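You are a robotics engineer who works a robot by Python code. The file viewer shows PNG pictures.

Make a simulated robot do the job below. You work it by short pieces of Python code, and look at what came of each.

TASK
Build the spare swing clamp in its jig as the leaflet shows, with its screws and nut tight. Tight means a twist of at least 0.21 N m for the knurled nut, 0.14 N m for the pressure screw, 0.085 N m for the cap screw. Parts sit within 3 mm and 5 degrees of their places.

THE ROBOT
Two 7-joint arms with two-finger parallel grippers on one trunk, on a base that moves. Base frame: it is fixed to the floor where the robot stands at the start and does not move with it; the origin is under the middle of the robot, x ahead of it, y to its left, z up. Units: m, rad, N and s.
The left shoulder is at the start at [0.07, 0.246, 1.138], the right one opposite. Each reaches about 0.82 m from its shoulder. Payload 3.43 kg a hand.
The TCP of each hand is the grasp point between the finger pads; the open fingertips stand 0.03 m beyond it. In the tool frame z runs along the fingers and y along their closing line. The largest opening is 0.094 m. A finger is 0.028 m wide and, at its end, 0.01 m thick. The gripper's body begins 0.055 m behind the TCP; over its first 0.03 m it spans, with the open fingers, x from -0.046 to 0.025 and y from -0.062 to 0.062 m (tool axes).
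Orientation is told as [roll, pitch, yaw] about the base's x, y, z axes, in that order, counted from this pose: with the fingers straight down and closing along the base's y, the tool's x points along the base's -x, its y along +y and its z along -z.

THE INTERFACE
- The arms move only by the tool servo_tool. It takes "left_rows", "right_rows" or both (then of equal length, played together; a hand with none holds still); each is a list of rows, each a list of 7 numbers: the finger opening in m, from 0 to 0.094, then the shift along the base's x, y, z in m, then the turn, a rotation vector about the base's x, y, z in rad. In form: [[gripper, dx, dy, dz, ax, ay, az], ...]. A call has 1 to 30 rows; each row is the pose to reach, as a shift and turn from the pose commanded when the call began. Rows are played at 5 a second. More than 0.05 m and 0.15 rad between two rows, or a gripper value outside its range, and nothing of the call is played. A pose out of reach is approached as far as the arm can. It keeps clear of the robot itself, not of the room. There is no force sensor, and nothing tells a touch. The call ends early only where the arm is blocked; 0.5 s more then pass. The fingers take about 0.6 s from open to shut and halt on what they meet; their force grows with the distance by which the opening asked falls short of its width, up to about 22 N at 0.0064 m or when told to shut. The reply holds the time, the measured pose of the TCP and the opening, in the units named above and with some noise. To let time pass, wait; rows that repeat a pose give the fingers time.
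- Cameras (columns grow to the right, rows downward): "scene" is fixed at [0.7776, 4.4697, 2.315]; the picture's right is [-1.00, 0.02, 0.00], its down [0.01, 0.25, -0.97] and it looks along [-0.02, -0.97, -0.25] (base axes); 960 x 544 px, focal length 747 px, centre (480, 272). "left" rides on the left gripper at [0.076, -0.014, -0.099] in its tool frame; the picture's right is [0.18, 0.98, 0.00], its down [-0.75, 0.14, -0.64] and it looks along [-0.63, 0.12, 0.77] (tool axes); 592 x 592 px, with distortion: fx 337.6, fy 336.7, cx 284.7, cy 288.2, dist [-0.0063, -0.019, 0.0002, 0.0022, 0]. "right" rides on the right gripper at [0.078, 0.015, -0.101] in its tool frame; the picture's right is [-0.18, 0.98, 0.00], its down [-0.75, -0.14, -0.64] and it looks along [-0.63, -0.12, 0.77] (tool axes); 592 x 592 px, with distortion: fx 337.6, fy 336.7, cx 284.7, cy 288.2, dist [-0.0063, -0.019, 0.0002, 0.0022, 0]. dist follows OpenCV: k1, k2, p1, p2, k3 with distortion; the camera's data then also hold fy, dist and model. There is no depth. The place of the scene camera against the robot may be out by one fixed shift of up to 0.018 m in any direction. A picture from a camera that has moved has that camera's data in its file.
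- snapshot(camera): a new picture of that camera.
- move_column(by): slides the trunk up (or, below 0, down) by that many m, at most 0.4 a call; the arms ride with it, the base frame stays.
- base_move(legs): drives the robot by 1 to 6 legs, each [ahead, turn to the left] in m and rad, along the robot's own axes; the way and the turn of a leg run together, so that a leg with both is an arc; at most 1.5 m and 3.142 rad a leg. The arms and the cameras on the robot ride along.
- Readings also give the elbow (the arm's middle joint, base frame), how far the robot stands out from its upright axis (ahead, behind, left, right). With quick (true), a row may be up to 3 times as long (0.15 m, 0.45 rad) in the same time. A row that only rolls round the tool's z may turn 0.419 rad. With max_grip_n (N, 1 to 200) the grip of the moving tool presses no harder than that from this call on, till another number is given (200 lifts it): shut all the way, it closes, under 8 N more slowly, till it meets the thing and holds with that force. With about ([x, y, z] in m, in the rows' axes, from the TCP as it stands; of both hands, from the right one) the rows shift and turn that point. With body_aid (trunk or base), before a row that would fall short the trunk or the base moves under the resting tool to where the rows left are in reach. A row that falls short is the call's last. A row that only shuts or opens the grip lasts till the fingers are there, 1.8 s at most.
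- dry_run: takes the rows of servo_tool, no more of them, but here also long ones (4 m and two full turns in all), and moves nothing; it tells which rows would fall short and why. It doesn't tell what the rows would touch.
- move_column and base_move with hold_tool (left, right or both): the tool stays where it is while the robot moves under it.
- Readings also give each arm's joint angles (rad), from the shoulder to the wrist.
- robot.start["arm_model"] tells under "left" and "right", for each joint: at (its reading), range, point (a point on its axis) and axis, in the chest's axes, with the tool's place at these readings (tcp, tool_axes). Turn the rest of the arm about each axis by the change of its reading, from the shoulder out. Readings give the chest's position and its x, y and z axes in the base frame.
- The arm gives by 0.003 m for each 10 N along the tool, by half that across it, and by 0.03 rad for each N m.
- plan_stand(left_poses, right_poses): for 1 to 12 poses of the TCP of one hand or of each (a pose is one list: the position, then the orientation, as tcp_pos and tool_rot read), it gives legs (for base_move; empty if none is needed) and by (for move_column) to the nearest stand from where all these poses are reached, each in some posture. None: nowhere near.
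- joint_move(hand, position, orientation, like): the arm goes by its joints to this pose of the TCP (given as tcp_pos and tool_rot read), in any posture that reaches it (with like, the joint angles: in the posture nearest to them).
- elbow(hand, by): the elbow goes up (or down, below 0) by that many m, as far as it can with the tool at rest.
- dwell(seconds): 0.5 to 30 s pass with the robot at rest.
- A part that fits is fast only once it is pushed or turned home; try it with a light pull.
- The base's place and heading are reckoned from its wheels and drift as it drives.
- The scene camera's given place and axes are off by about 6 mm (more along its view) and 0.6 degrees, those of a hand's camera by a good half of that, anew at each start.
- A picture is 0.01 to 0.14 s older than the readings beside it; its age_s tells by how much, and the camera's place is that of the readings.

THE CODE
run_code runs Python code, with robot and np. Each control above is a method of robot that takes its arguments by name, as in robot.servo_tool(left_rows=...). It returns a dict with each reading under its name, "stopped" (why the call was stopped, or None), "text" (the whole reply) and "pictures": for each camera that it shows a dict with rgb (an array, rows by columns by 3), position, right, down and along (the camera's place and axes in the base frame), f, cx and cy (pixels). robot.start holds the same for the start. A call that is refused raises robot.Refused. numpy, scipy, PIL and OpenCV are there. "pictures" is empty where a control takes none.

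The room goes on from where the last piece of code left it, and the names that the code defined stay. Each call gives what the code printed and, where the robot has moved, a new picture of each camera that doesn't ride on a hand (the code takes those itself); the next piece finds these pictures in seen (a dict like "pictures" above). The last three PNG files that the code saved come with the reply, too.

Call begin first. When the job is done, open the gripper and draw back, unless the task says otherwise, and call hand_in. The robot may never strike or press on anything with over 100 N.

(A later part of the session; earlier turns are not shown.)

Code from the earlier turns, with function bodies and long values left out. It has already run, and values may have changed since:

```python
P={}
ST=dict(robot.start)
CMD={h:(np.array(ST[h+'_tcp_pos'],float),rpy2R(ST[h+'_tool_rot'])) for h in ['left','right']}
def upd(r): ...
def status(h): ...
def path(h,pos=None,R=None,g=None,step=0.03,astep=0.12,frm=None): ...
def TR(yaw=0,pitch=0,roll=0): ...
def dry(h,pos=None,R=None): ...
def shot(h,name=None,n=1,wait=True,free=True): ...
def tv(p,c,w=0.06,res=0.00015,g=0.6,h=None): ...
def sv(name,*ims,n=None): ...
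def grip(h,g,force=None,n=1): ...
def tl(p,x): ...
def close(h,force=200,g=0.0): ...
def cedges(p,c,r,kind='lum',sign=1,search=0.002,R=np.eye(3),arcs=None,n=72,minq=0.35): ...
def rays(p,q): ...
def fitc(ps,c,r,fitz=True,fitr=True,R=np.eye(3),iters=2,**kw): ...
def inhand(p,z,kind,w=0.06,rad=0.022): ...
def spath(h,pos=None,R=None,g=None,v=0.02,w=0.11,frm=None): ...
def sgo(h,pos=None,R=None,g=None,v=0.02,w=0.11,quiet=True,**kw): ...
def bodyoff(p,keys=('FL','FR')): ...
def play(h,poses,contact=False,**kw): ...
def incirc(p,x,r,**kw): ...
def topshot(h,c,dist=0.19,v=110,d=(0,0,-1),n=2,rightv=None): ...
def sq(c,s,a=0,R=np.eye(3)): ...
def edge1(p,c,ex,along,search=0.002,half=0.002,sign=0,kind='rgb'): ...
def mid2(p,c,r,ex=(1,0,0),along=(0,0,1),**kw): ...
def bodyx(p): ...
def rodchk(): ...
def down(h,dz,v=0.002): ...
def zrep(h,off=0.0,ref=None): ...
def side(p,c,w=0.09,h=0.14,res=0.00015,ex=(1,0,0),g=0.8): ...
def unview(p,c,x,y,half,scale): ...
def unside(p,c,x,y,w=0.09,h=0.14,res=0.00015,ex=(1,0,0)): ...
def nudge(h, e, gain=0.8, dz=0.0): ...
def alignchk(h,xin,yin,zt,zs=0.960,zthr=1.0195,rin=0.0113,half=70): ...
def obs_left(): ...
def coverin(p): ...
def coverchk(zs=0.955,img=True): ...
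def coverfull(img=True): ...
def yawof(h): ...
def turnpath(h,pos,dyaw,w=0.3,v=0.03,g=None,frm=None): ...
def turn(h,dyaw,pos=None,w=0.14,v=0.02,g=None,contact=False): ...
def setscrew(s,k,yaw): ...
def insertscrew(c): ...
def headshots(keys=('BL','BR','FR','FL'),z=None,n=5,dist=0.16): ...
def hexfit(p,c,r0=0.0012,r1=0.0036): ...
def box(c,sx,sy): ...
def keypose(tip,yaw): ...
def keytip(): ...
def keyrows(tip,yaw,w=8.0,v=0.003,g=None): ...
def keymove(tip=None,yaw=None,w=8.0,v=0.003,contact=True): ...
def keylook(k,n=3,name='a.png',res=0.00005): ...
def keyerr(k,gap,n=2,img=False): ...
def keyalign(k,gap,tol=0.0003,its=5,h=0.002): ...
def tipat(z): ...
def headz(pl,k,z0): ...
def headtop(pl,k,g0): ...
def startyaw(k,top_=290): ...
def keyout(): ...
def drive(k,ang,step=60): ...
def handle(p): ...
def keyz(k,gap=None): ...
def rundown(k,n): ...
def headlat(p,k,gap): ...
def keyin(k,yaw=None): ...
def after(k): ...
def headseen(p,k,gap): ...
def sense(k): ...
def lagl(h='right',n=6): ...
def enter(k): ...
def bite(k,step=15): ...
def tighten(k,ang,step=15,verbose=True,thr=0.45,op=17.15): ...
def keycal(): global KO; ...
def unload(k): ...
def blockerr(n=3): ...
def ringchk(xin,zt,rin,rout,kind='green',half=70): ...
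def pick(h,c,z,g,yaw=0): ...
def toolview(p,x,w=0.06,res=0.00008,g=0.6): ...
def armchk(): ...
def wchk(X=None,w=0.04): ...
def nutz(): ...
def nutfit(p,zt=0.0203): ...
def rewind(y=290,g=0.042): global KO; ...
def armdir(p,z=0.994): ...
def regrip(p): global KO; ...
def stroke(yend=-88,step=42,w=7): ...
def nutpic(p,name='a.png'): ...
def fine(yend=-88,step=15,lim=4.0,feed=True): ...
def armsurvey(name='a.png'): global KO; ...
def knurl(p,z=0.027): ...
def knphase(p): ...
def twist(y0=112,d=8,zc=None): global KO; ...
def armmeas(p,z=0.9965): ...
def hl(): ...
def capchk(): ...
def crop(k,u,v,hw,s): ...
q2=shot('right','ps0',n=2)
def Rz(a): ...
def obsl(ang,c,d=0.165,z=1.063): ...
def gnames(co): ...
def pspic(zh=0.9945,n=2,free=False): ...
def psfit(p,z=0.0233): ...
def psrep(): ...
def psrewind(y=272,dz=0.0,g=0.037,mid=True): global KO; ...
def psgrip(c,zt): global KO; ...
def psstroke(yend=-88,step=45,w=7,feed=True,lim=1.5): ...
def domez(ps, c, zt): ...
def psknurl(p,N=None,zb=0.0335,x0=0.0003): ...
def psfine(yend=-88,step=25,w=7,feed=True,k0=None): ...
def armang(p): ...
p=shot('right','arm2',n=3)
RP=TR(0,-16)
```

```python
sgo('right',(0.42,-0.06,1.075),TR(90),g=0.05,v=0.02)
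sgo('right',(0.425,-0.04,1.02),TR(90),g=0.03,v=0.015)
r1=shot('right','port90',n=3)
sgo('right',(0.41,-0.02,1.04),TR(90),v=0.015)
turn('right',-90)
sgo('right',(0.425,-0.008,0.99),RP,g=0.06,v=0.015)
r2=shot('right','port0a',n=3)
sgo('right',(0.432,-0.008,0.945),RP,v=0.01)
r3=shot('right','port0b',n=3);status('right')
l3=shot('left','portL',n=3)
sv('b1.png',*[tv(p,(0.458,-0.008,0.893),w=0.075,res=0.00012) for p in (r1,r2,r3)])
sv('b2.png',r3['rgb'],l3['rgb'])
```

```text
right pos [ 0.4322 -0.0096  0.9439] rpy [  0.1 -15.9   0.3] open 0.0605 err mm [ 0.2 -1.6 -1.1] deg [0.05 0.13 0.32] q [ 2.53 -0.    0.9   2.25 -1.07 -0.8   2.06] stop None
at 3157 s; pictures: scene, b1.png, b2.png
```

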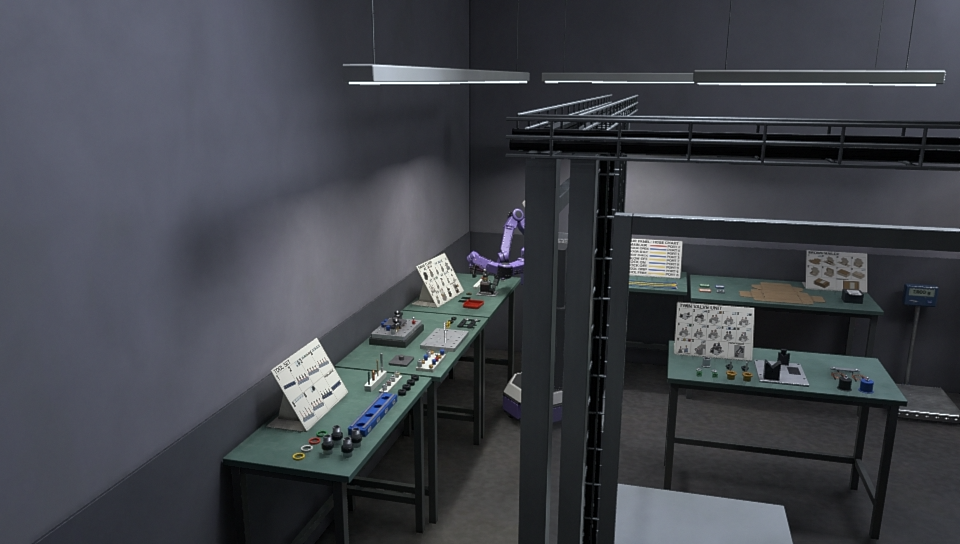

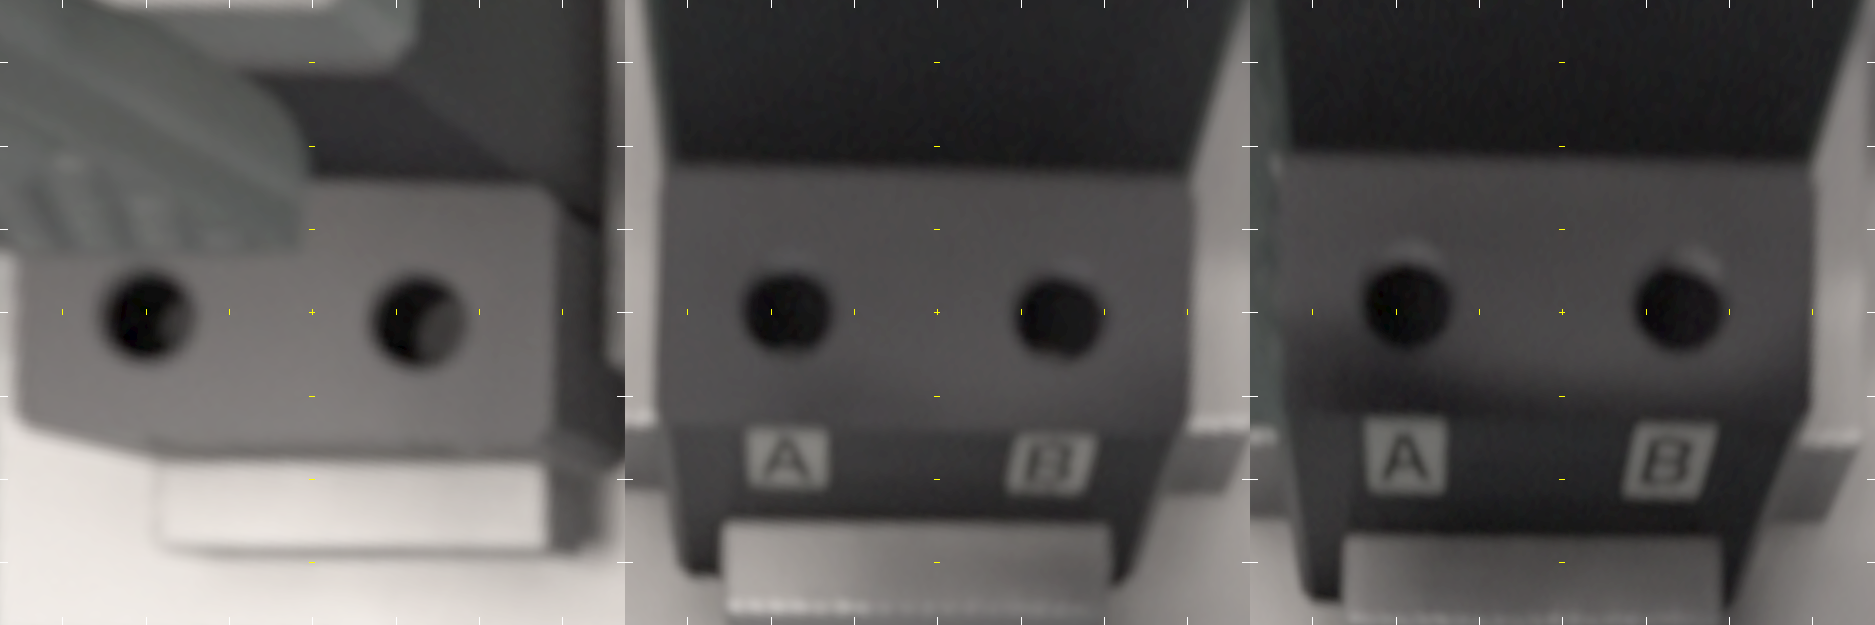

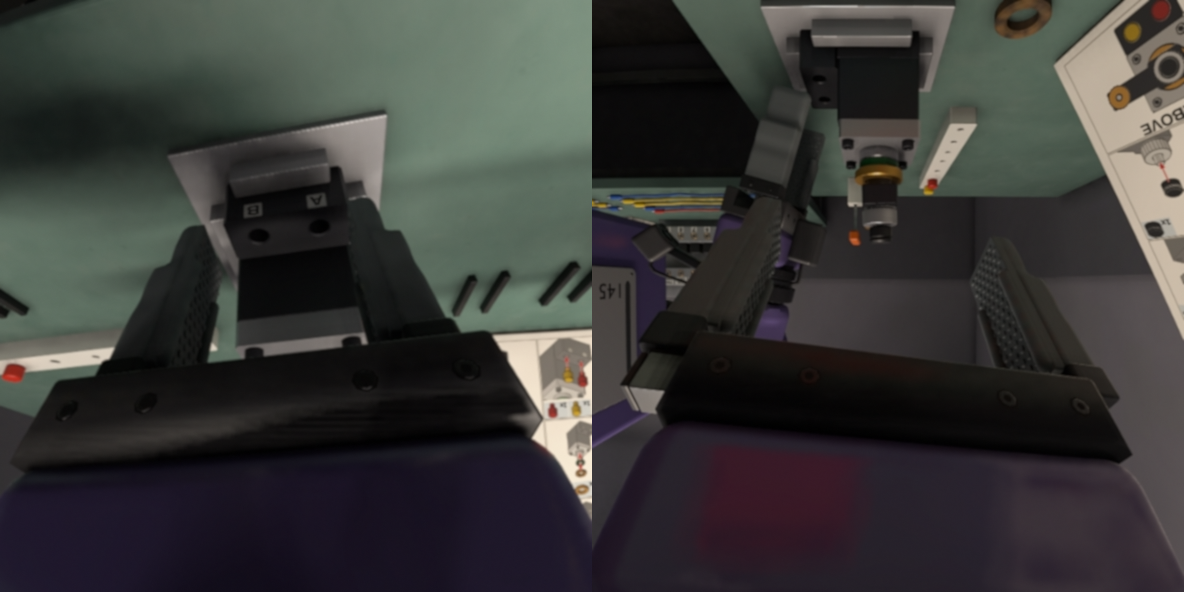

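```python
for c in [(0.457,0.0102,0.895),(0.4563,-0.022,0.895)]:
    print(fitc([r1,r2,r3],c,0.0053,search=0.0015), fitc([r1,r3],c,0.0053,search=0.0015))
print(list(P.keys()))
```

```text
(array([0.457 , 0.0104, 0.8946]), np.float64(0.00490595633558664), 0.21, 216) (array([0.4571, 0.0106, 0.8946]), np.float64(0.0049687809093402644), 0.135, 144)
(array([ 0.4563, -0.0218,  0.8949]), np.float64(0.0050352366438223715), 0.315, 216) (array([ 0.4564, -0.0216,  0.8949]), np.float64(0.005071689422707334), 0.171, 144)
['L0', 'R0', 'L1', 'R1', 'R2', 'L2', 'F0', 'F3', 'F2', 'F6', 'F7', 'F8', 'F1', 'F4', 'F5', 'F10', 'F9', 'F12', 'F11', 'F13', 'F14', 'S1', 'S2', 'G1', 'G2', 'T0', 'T1', 'N0', 'rod_side', 'blue_side', 'cover_side', 'keygrip', 'Lrings', 'Rrings', 'arm_on', 'cap1', 'cap2', 'cap2l', 'cap3', 'cap4', 'cap5', 'cap6', 'cap7', 'h90', 'h0', 'h180', 'ps90', 'ps0', 'psS', 'arm1', 'arm2', 'port90', 'port0a', 'port0b', 'portL']
at 3157 s; pictures: none, as the robot has not moved
```

```python
import cv2
ks=['F0','F1','F2','F3','F4','F5','F6','F7','F8','F9','F10','F11','F12','F13','F14']
sv('b1.png',*[cv2.resize(P[k]['rgb'][::-1,::-1].copy(),(390,390),interpolation=cv2.INTER_AREA) for k in ks],n=5)
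```

```text
at 3157 s; pictures: b1.png
```

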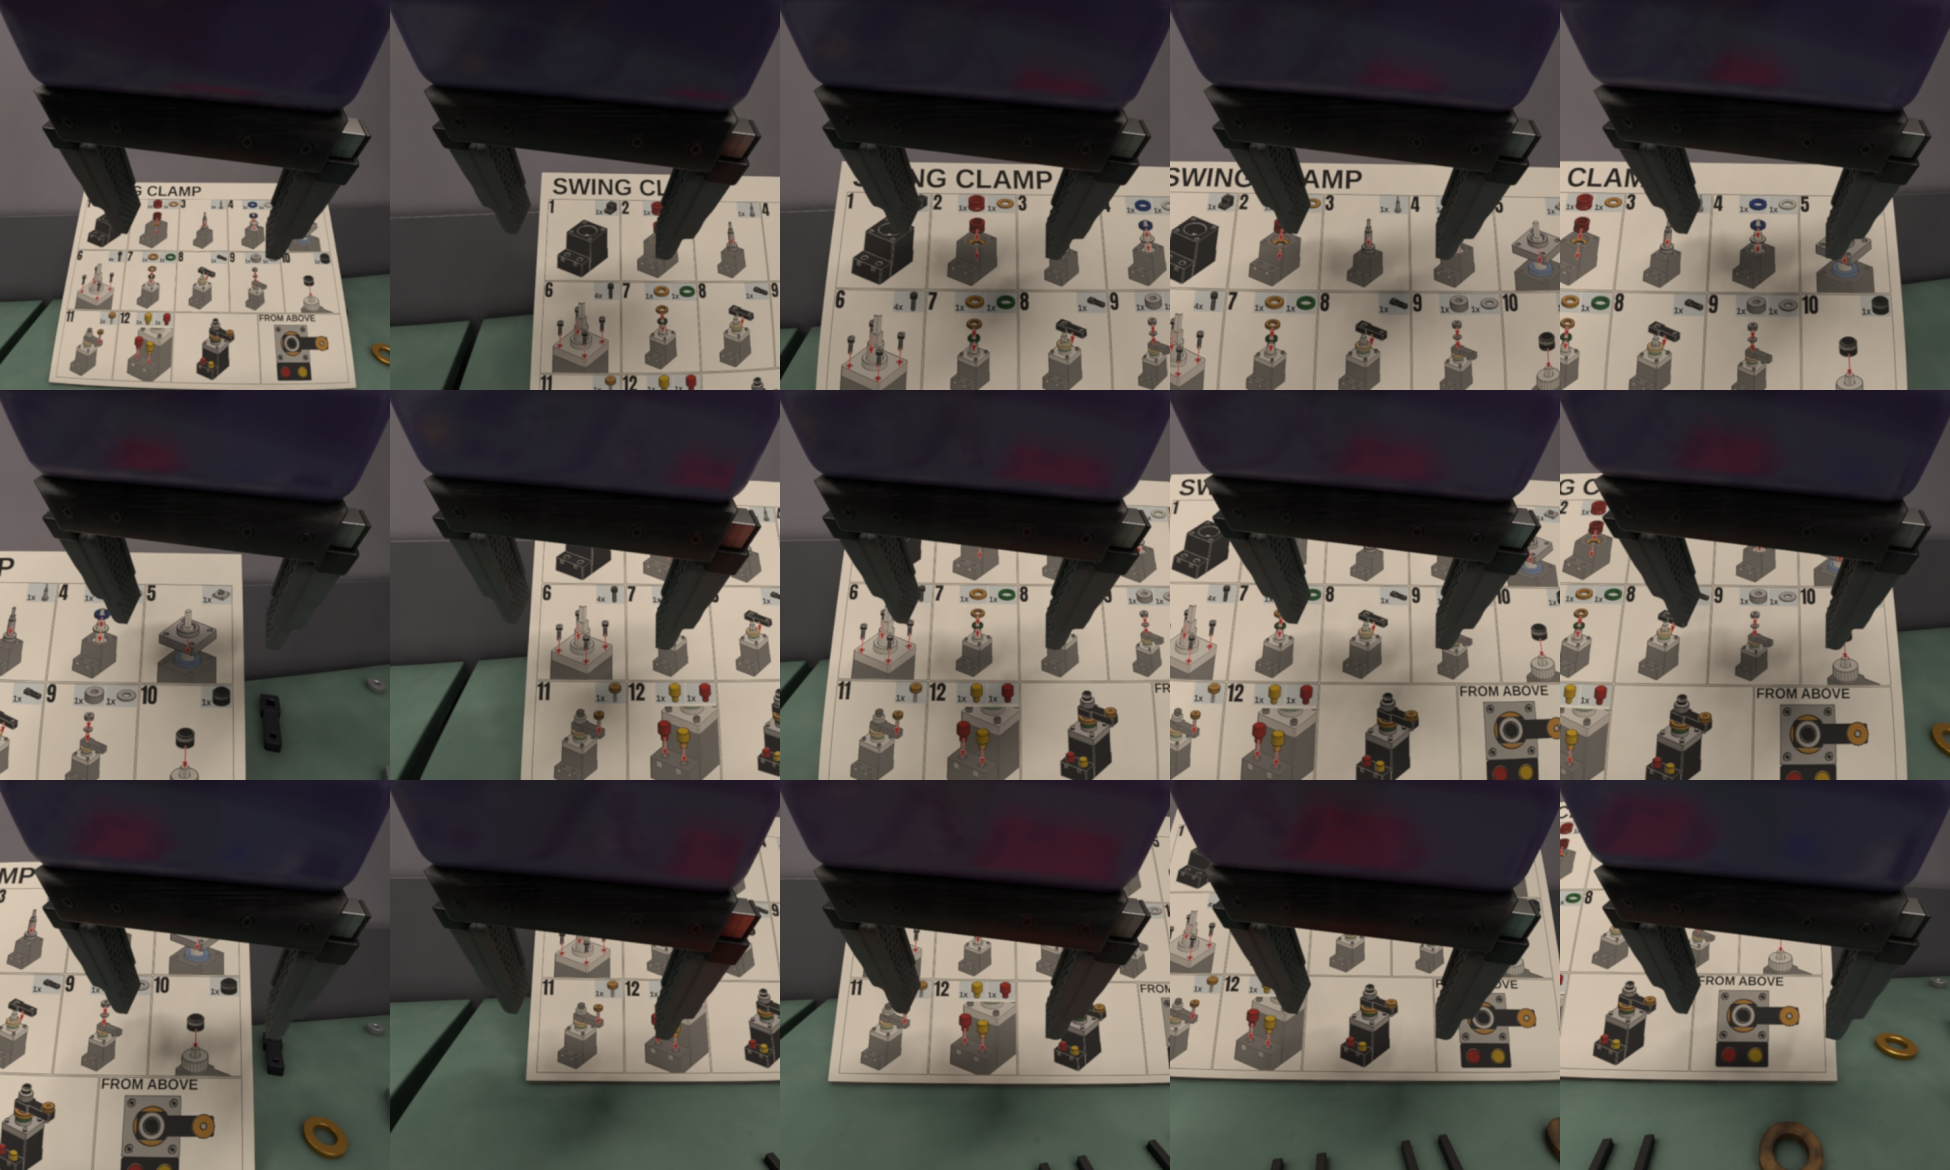

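```python
PORT={'red':np.array([0.457,0.0104]),'yellow':np.array([0.4563,-0.0218])};PZ=0.895
sgo('right',(0.415,-0.01,1.00),RP,v=0.015)
sgo('right',(0.415,-0.10,1.06),TR(0),v=0.02)
sgo('right',(0.50,-0.20,1.07),TR(45),v=0.025)
sgo('right',(0.603,-0.30,1.0),TR(90),g=0.04,v=0.025)
sgo('right',(0.603,-0.315,0.955),TR(90),v=0.015)
s1=shot('right','pl90',n=3)
RQ=TR(90,-16)
sgo('right',(0.603,-0.328,0.945),RQ,v=0.015)
s2=shot('right','pl90b',n=3);status('right')
for c in [(0.602,-0.311,0.894),(0.602,-0.351,0.894)]:
    print(fitc([q2,s1,s2],c,0.0085,search=0.0015), fitc([q2,s1],c,0.0085,search=0.0015))
sv('b1.png',*[tv(p,(0.602,-0.331,0.894),w=0.075,res=0.00012) for p in (q2,s1,s2)])
```

```text
right pos [ 0.6024 -0.3304  0.9432] rpy [ -0.1 -16.   90. ] open 0.0405 err mm [-0.6 -2.4 -1.8] deg [-0.01 -0.06 -0.05] q [ 1.89  1.16  1.1   1.68 -0.77 -1.5  -0.73] stop None
(array([ 0.6027, -0.3122,  0.8921]), np.float64(0.008991469989752334), 0.212, 146) (array([ 0.6027, -0.3122,  0.8918]), np.float64(0.009200388401491873), 0.169, 97)
(array([ 0.6028, -0.352 ,  0.8908]), np.float64(0.009186168711273436), 0.181, 120) (array([ 0.6032, -0.3516,  0.8893]), np.float64(0.009347989751174518), 0.12, 76)
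at 3170 s; pictures: scene, b1.png
```

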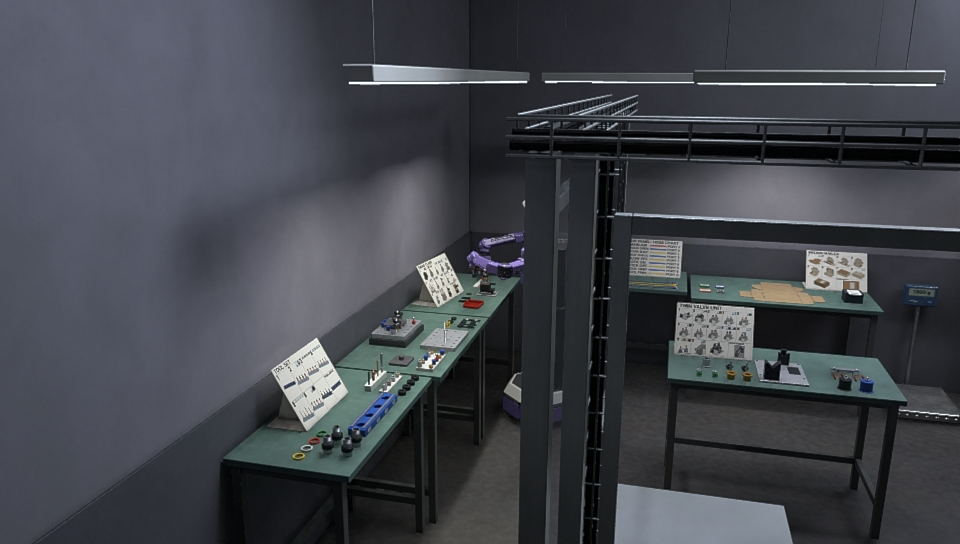

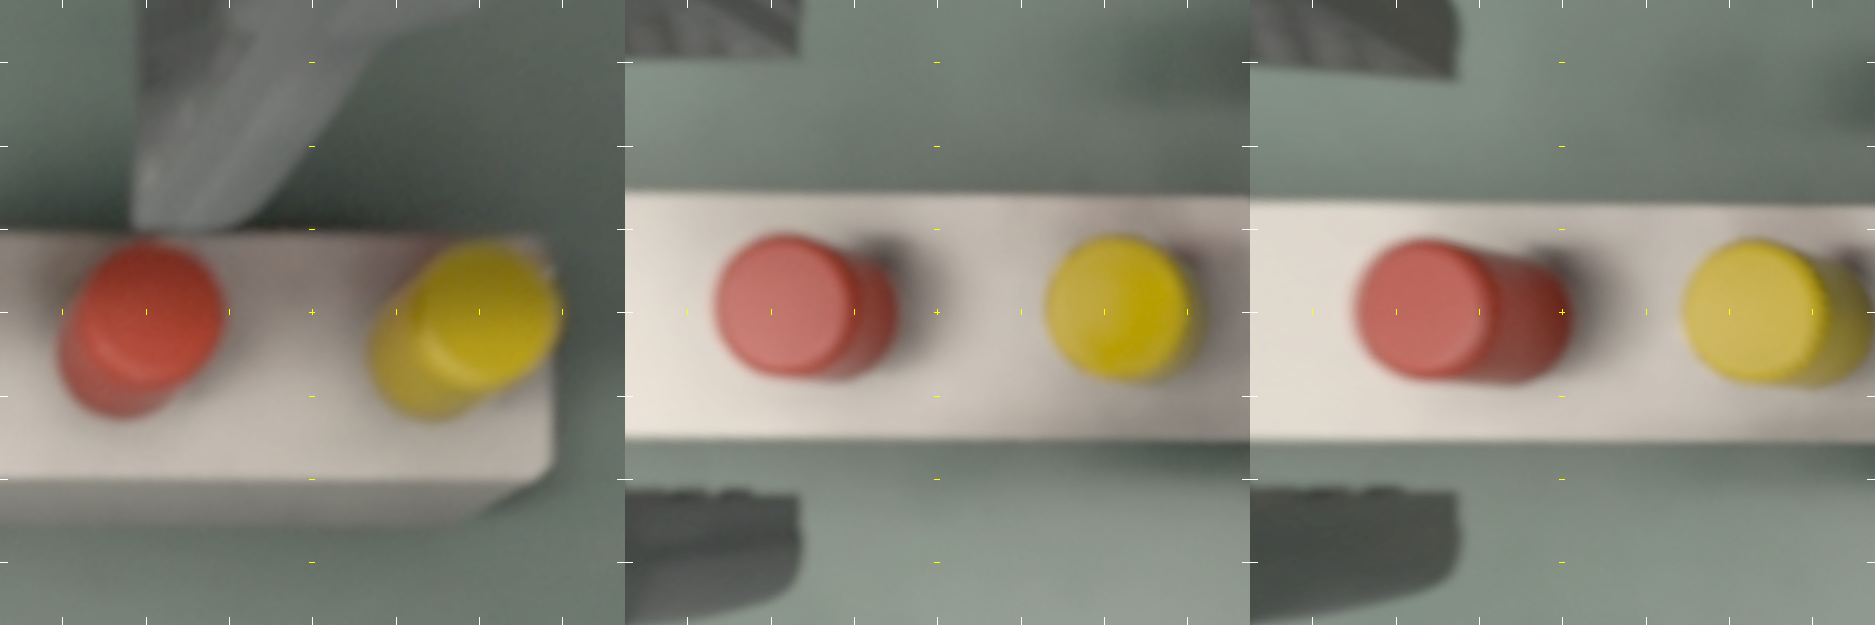

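```python
PLG={'red':np.array([0.6027,-0.3122,0.8921]),'yellow':np.array([0.6026,-0.3522,0.8921])}
def plugtop(p,c):
    return fitc([p],c,0.0085,fitz=False,fitr=False,search=0.0012)
c=PLG['red'];tgt=np.array([c[0]+0.0003,c[1]-0.011+0.0008,0.9153])
sgo('right',tgt+[0,0,0.014],RQ,g=0.028,v=0.008)
play('right',path('right',tgt+[0,0,0.002],step=0.002),contact=True)
p=shot('right',n=2);print(p['tool'][0]-tgt,plugtop(p,c))
play('right',path('right',tgt,step=0.001),contact=True)
p=shot('right',n=2);print(p['tool'][0]-tgt,plugtop(p,c))
x=p['tool'][1].T@(c-p['tool'][0]);print(x)
sv('b1.png',tv(p,c,w=0.06,res=0.0001),p['rgb'])
```

```text
[ 0.0001 -0.0004  0.0018] (array([ 0.6036, -0.3113,  0.8921]), 0.0085, 0.108, 50)
[-0.0008 -0.0005 -0.0002] (array([ 0.6026, -0.3115,  0.8921]), 0.0085, 0.12, 50)
[-0.004  -0.0004  0.0251]
at 3174 s; pictures: scene, b1.png
```

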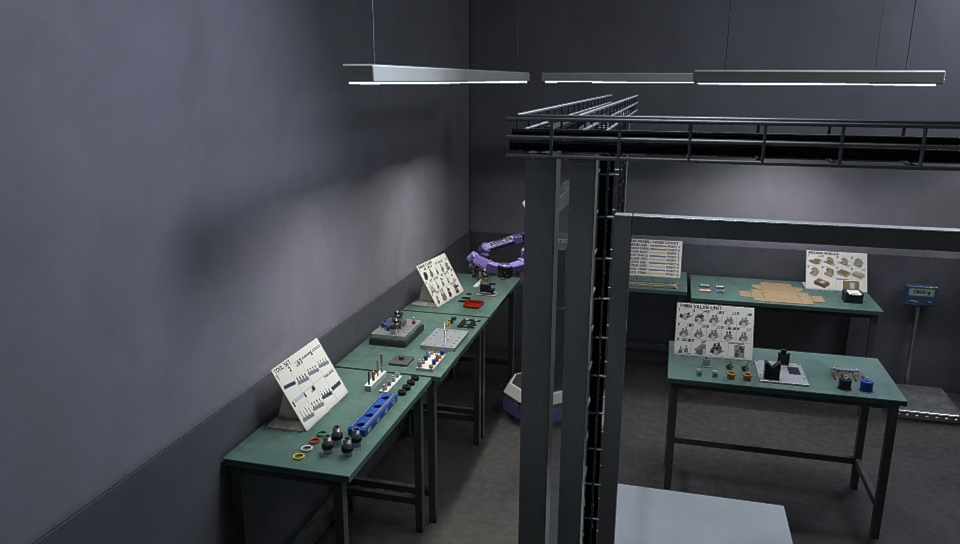

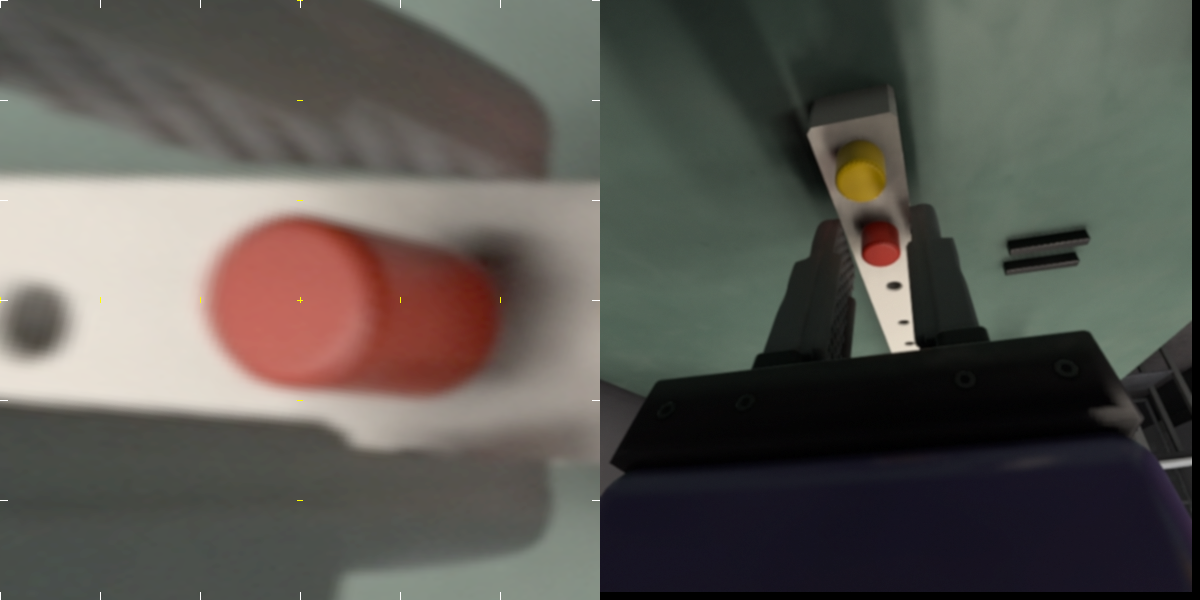

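```python
print(close('right'))
p=shot('right',n=2,free=False);f=plugtop(p,c);print(f);XP=p['tool'][1].T@(f[0]-p['tool'][0]);print('in hand',XP)
UP=p['tool'][1].T@np.array([0,0,1.]);print(UP)
ims=[tv(p,f[0],w=0.06,res=0.0001)]
z=CMD['right'][0][2]
for dz in [0.004,0.012,0.024]:
    play('right',path('right',np.r_[CMD['right'][0][:2],z+dz],step=0.002),contact=True); status('right')
p=shot('right',n=2,free=False);f=plugtop(p,tl(p,XP));print(f,p['tool'][1].T@(f[0]-p['tool'][0]))
ims.append(tv(p,tl(p,XP),w=0.06,res=0.0001))
sv('b1.png',*ims,p['rgb'])
```

```text
0.0167
(array([ 0.603 , -0.3114,  0.8921]), 0.0085, 0.278, 22)
in hand [-0.0048 -0.0009  0.0255]
[-0.2762 -0.0018 -0.9611]
right pos [ 0.6019 -0.3236  0.9173] rpy [ -0.1 -16.   90. ] open 0.0167 err mm [-1.1 -1.2 -2. ] deg [-0.01 -0.06 -0.05] q [ 1.85  1.14  1.08  1.68 -0.81 -1.42 -0.76] stop None
right pos [ 0.6027 -0.3245  0.9285] rpy [ -0.1 -16.   90. ] open 0.0167 err mm [-0.3 -2.1  1.2] deg [-0.01 -0.06 -0.05] q [ 1.87  1.14  1.08  1.68 -0.8  -1.44 -0.75] stop None
right pos [ 0.6028 -0.3221  0.9392] rpy [ -0.1 -16.   90. ] open 0.0167 err mm [-0.2  0.3 -0.1] deg [-0.01 -0.06 -0.05] q [ 1.9   1.15  1.08  1.69 -0.78 -1.47 -0.73] stop None
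(array([ 0.604 , -0.3103,  0.9161]), 0.0085, 0.36, 22) [-0.0047 -0.001   0.0254]
at 3180 s; pictures: scene, b1.png
```

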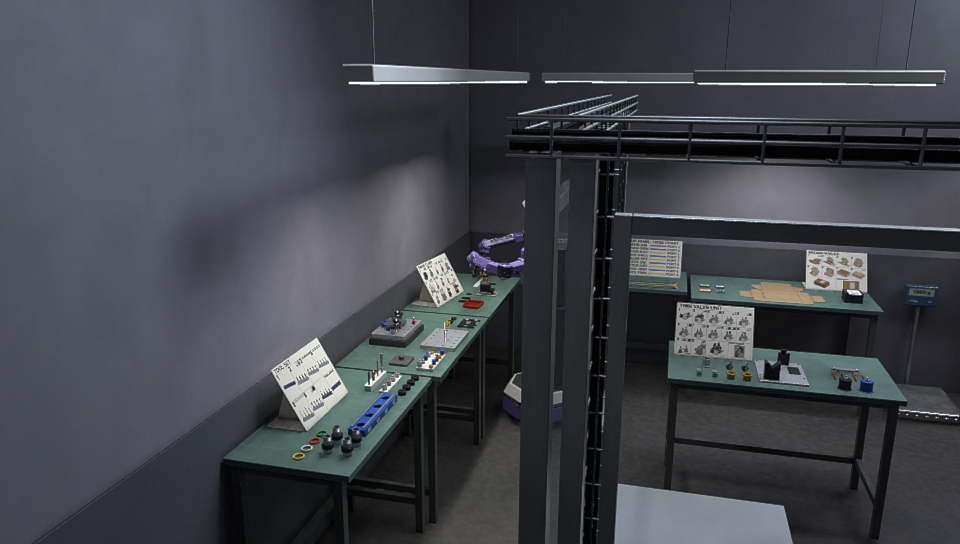

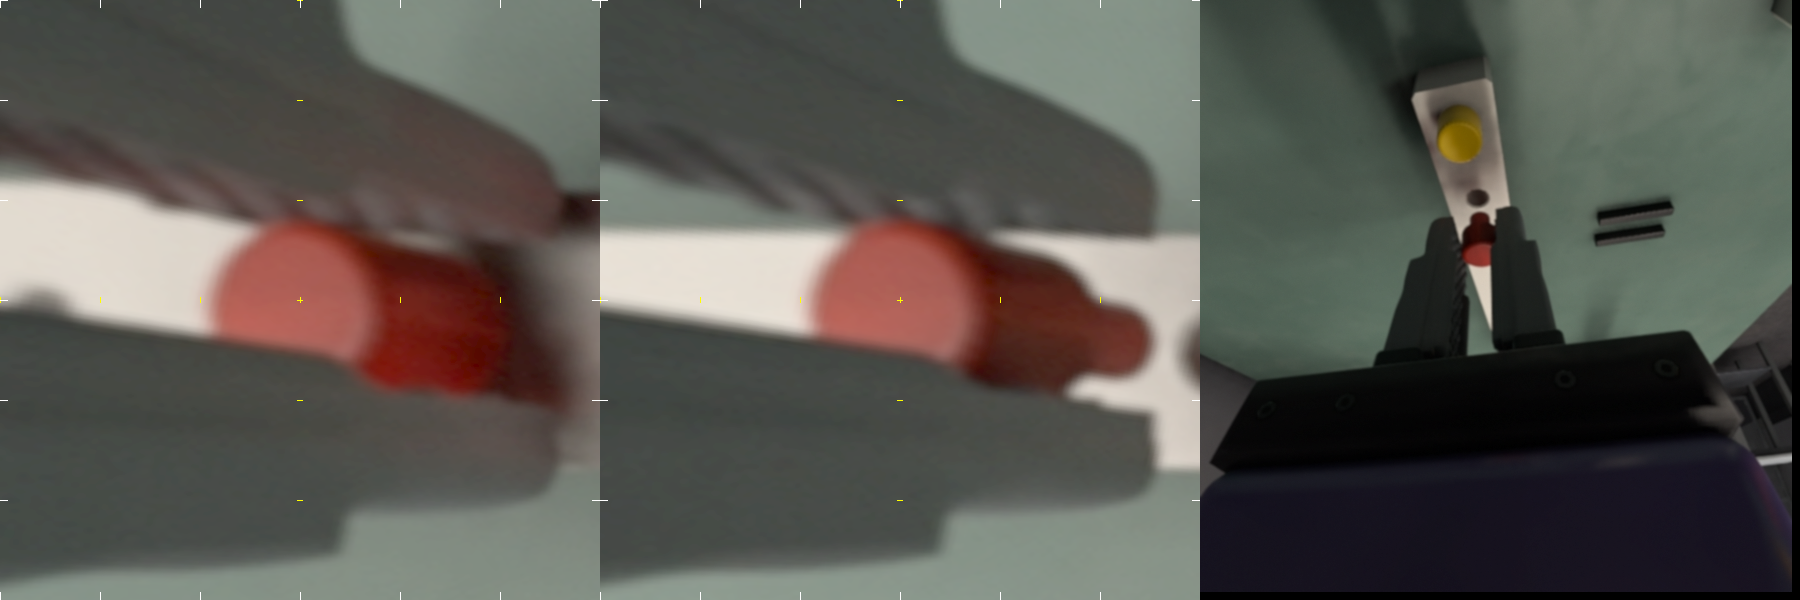

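```python
XP=np.array([-0.0046,0.0,0.0254])
sgo('right',(0.603,-0.31,0.99),RQ,v=0.01)
sgo('right',(0.56,-0.22,1.07),RQ,v=0.015)
sgo('right',(0.48,-0.15,1.08),TR(45,-16),v=0.015)
sgo('right',(0.415,-0.10,1.06),RP,v=0.015)
sgo('right',(0.415,0.01,1.01),RP,v=0.012)
status('right')
pr=shot('right',n=2);pl=shot('left',n=3,wait=False)
t=tl(pr,XP);print(t)
sv('b1.png',side(pl,t-[0,0,0.01],w=0.06,h=0.06,res=0.0001,ex=(-1,0,0)),side(pr,t-[0,0,0.01],w=0.06,h=0.06,res=0.0001,ex=(0,-1,0)),pl['rgb'])
```

```text
right pos [0.4139 0.0082 1.0088] rpy [ -0.1 -16.    0.2] open 0.0167 err mm [-1.1 -1.8 -1.2] deg [-0.05 -0.04  0.23] q [ 2.5   0.16  1.12  2.24 -0.88 -1.11  2.09] stop None
[0.4256 0.0085 0.9855]
at 3193 s; pictures: scene, b1.png
```

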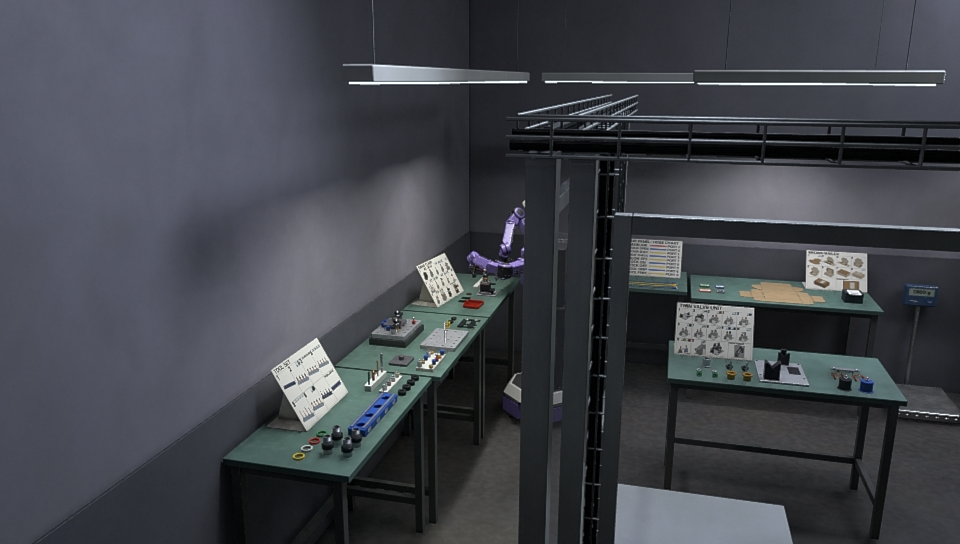

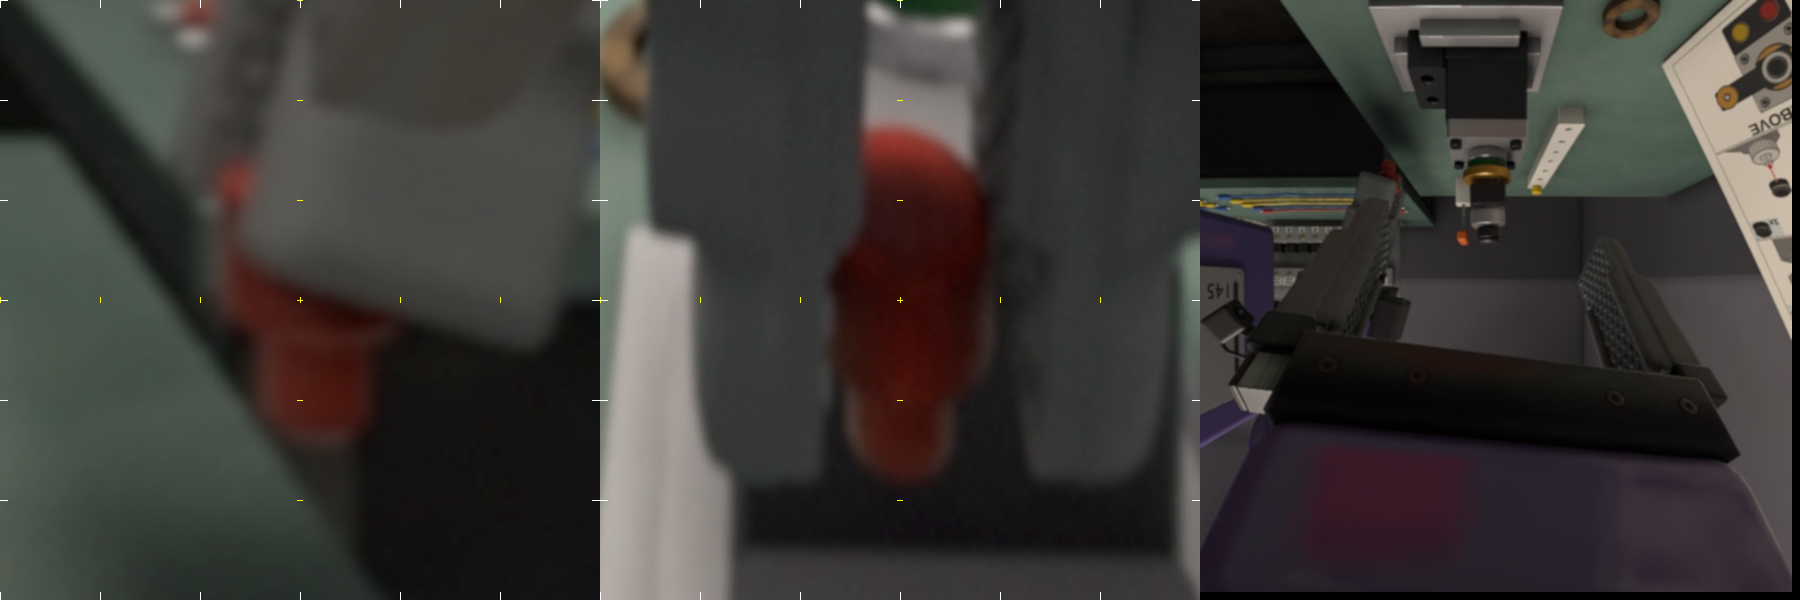

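```python
def plugto(q,v=0.006,contact=False,R=None):
    R=RP if R is None else R
    return play('right',path('right',np.array(q)-R@XP,R,step=v),contact=contact)
def plugpic(A,free=True):
    pr=shot('right',n=2,free=free);pl=shot('left',n=2,wait=False);t=tl(pr,XP)
    print('top',t.round(4),'off',((t[:2]-A)*1000).round(1),'above home',round((t[2]-PZ-0.012)*1000,1),'lagz',round((pr['tool'][0][2]-CMD['right'][0][2])*1000,1),'open',ST['right_opening'])
    return pr,pl,[side(pl,np.r_[A,0.905],w=0.05,h=0.05,res=0.0001,ex=(-1,0,0)),side(pr,np.r_[A,0.905],w=0.05,h=0.05,res=0.0001,ex=(0,-1,0))]
A=PORT['red']
plugto(np.r_[0.435,A[1],0.945],v=0.01)
plugto(np.r_[A,0.935])
plugto(np.r_[A+[0.0003,0.0008],0.9225],v=0.003)
pr,pl,ims=plugpic(A)
sv('b1.png',*ims,side(pl,np.r_[A,0.97],w=0.2,h=0.2,res=0.0004,ex=(-1,0,0)))
```

```text
top [0.4568 0.0107 0.9219] off [-0.2  0.3] above home 14.9 lagz -0.6 open 0.0167
at 3198 s; pictures: scene, b1.png
```

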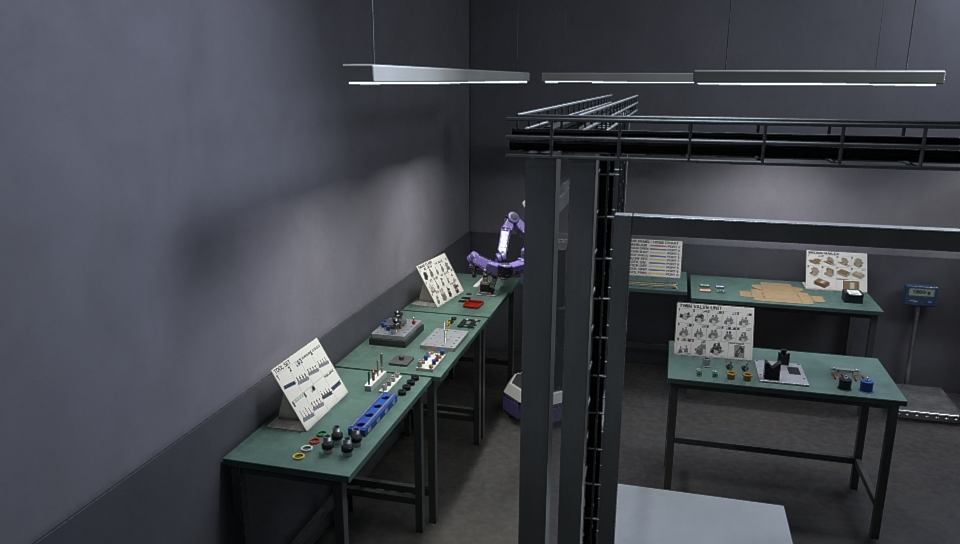

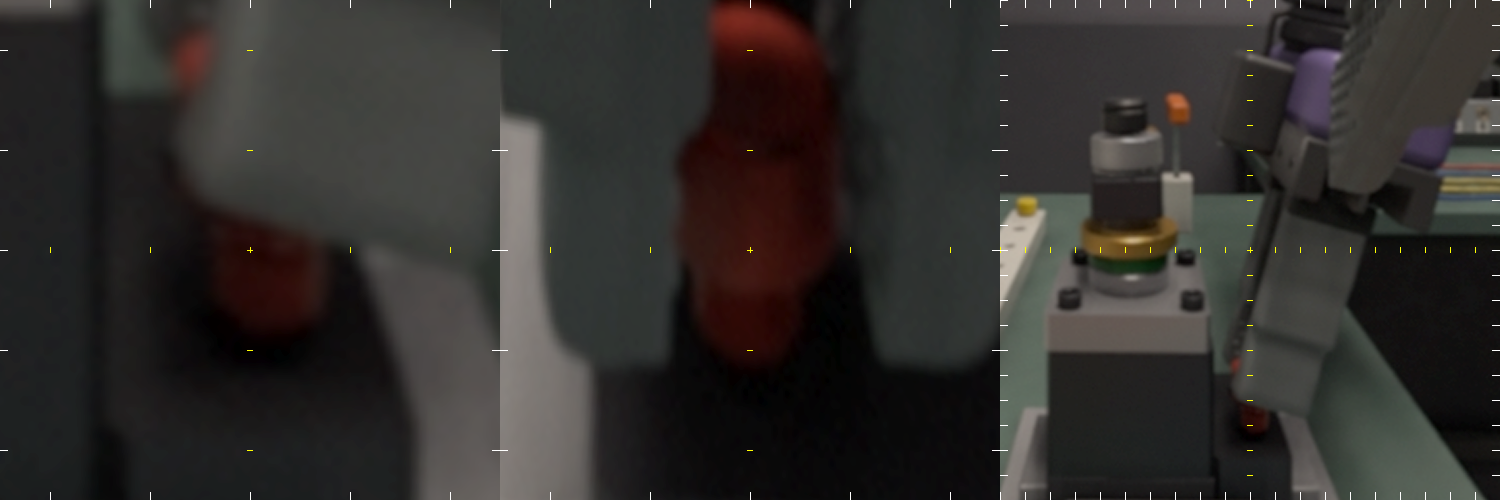

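```python
sv('b1.png',side(l3,np.r_[A,0.9],w=0.04,h=0.03,res=0.00008,ex=(-1,0,0),g=0.45),side(pl,np.r_[A,0.9],w=0.04,h=0.03,res=0.00008,ex=(-1,0,0),g=0.45),side(r3,np.r_[A,0.9],w=0.04,h=0.03,res=0.00008,ex=(0,-1,0),g=0.45),side(pr,np.r_[A,0.9],w=0.04,h=0.03,res=0.00008,ex=(0,-1,0),g=0.45),n=2)
```

```text
at 3198 s; pictures: b1.png
```

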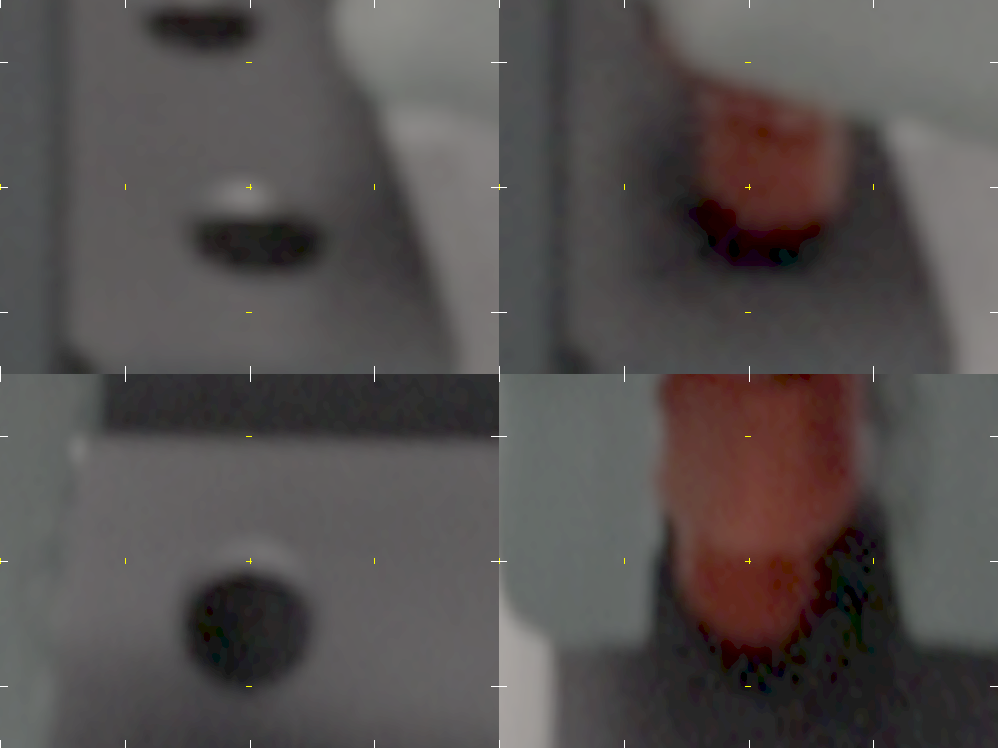

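```python
AC=A+[0.0012,0.0007]
def plugdown(AC,A,z0=0.920,zend=0.900,lim=0.004,st=0.002):
    for z in np.arange(z0,zend-1e-6,-st):
        plugto(np.r_[AC,z],v=0.002,contact=True)
        p=shot('right',free=False);t=tl(p,XP);lag=t[2]-z
        f=plugtop(p,t);x=None if f is None else (p['tool'][1].T@(f[0]-t)*1000).round(1)
        print(round(z,4),'above home',round((t[2]-PZ-0.012)*1000,1),'xy',((t[:2]-A)*1000).round(1),'lag',round(lag*1000,1),ST['right_opening'],'slip',x)
        if lag>lim:break
plugto(np.r_[AC,0.9235],v=0.003)
plugdown(AC,A)
pr,pl,ims=plugpic(A,free=False)
sv('b1.png',*ims)
```

```text
0.92 above home 13.2 xy [0.6 0.2] lag 0.2 0.0167 slip [ 1.2 -0.2 -0.4]
0.918 above home 10.2 xy [ 0.5 -0.2] lag -0.8 0.0167 slip [ 1.3 -0.3 -0.4]
0.916 above home 7.1 xy [ 0.5 -0.2] lag -1.9 0.0167 slip [ 1.3 -0.1 -0.4]
0.914 above home 6.4 xy [0.6 0. ] lag -0.6 0.0167 slip [ 1.2 -0.1 -0.4]
0.912 above home 4.2 xy [1.  0.7] lag -0.8 0.0167 slip [ 1.1 -0.4 -0.3]
0.91 above home 1.9 xy [1.2 0.2] lag -1.1 0.0167 slip [ 1.  -0.1 -0.3]
0.908 above home 1.3 xy [ 1.2 -0.8] lag 0.3 0.0167 slip [ 0.6 -0.1 -0.2]
0.906 above home 1.3 xy [ 1.2 -0.9] lag 2.3 0.0167 slip [ 1.  -0.4 -0.3]
0.904 above home 1.2 xy [ 1.3 -0.8] lag 4.2 0.0167 slip [ 0.7 -0.1 -0.2]
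top [0.4583 0.0096 0.9082] off [ 1.3 -0.8] above home 1.2 lagz 4.1 open 0.0167
at 3209 s; pictures: scene, b1.png
```

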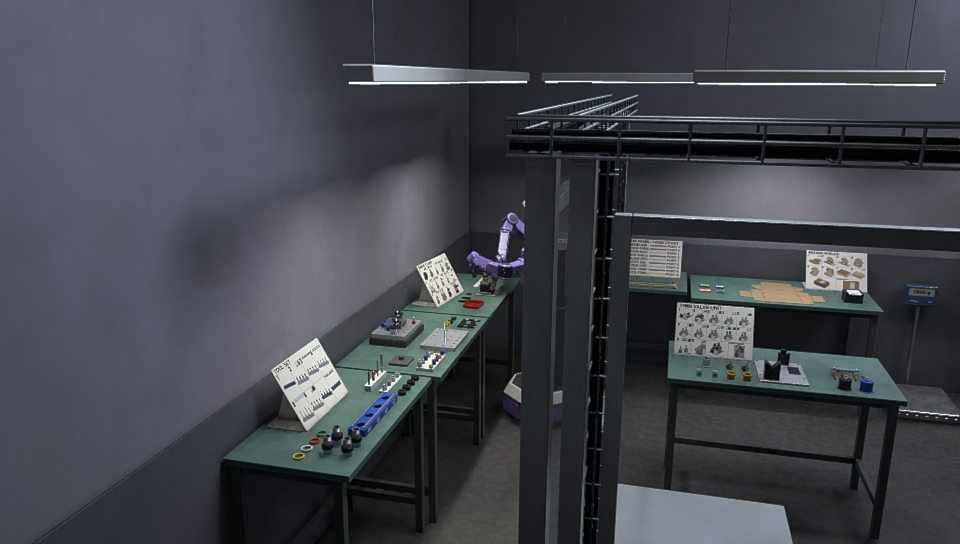

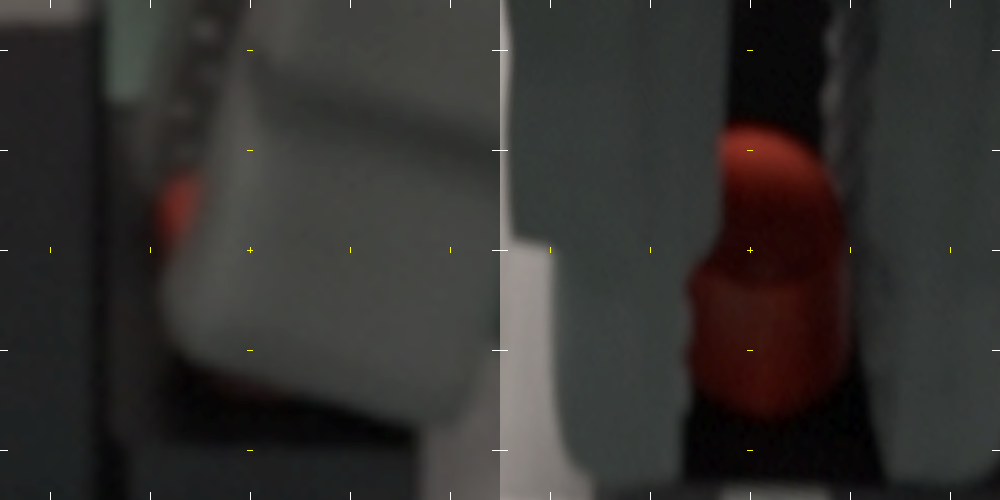

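```python
plugto(np.r_[AC,0.9075],v=0.002,contact=True)
grip('right',0.026);upd(robot.dwell(seconds=0.5))
plugto(np.r_[AC,0.93],v=0.004)
plugto(np.r_[AC-[0.012,0.01],0.945],v=0.006)
grip('right',0.06)
pr=shot('right','red1',n=3);pl=shot('left','red1l',n=3,wait=False)
print(plugtop(pr,np.r_[A,0.907]))
sv('b1.png',side(pl,np.r_[A,0.9],w=0.05,h=0.04,res=0.00008,ex=(-1,0,0),g=0.5),side(pr,np.r_[A,0.9],w=0.05,h=0.04,res=0.00008,ex=(0,-1,0),g=0.5))
```

```text
(array([0.4556, 0.0097, 0.907 ]), 0.0085, 0.32, 24)
at 3215 s; pictures: scene, b1.png
```

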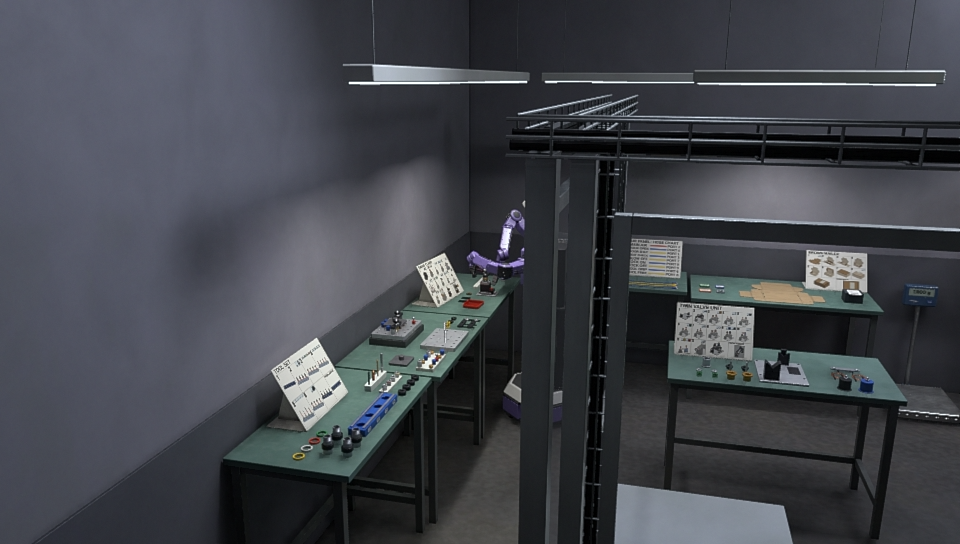

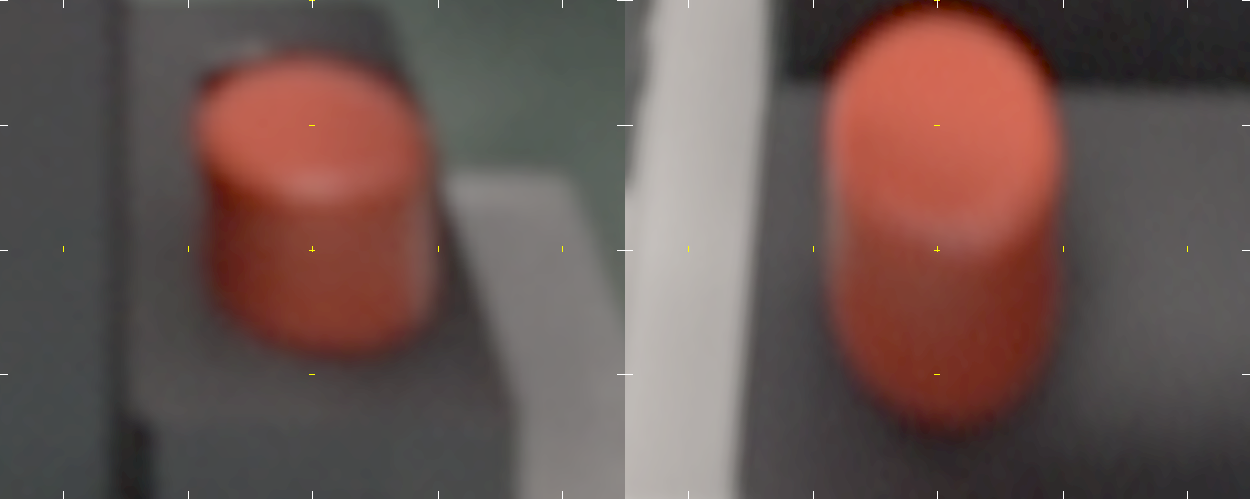

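```python
def plugpress(A,over=0.009):
    c=np.array([A[0]-0.0115,A[1]+0.0008])
    sgo('right',np.r_[c,0.962],RP,v=0.008);close('right')
    sgo('right',np.r_[c,0.946],RP,v=0.004)
    for z in np.arange(0.944,0.925,-0.002):
        play('right',path('right',np.r_[c,z],RP,step=0.002),contact=True)
        p=shot('right',free=False);t=p['tool'][0]
        print(round(z,4),t.round(4),'lag',round((t[2]-z)*1000,1),ST['right_opening'])
        if t[2]-z>over:break
    pl=shot('left',n=2,wait=False)
    play('right',path('right',np.r_[c,0.962],RP,step=0.004),contact=True)
    return pl
def pluglook(A):
    grip('right',0.06);sgo('right',(0.434,A[1]-0.009,0.968),RP,v=0.008)
    pr=shot('right',n=3);pl=shot('left',n=3,wait=False)
    return pr,pl
plp=plugpress(A)
pr2,pl2=pluglook(A)
sv('b1.png',*[side(q,np.r_[A,0.905],w=0.05,h=0.04,res=0.00008,ex=(-1,0,0),g=0.5) for q in (pl,plp,pl2)])
```

```text
0.944 [0.4459 0.011  0.9435] lag -0.5 0.0
0.942 [0.4442 0.0112 0.9406] lag -1.4 0.0
0.94 [0.445  0.0107 0.9403] lag 0.3 0.0
0.938 [0.4449 0.0102 0.9402] lag 2.2 0.0
0.936 [0.4449 0.0102 0.94  ] lag 4.0 0.0
0.934 [0.4447 0.0108 0.9403] lag 6.3 0.0
0.932 [0.4448 0.0113 0.9399] lag 7.9 0.0
0.93 [0.4442 0.0111 0.9397] lag 9.7 0.0
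at 3232 s; pictures: scene, b1.png
```

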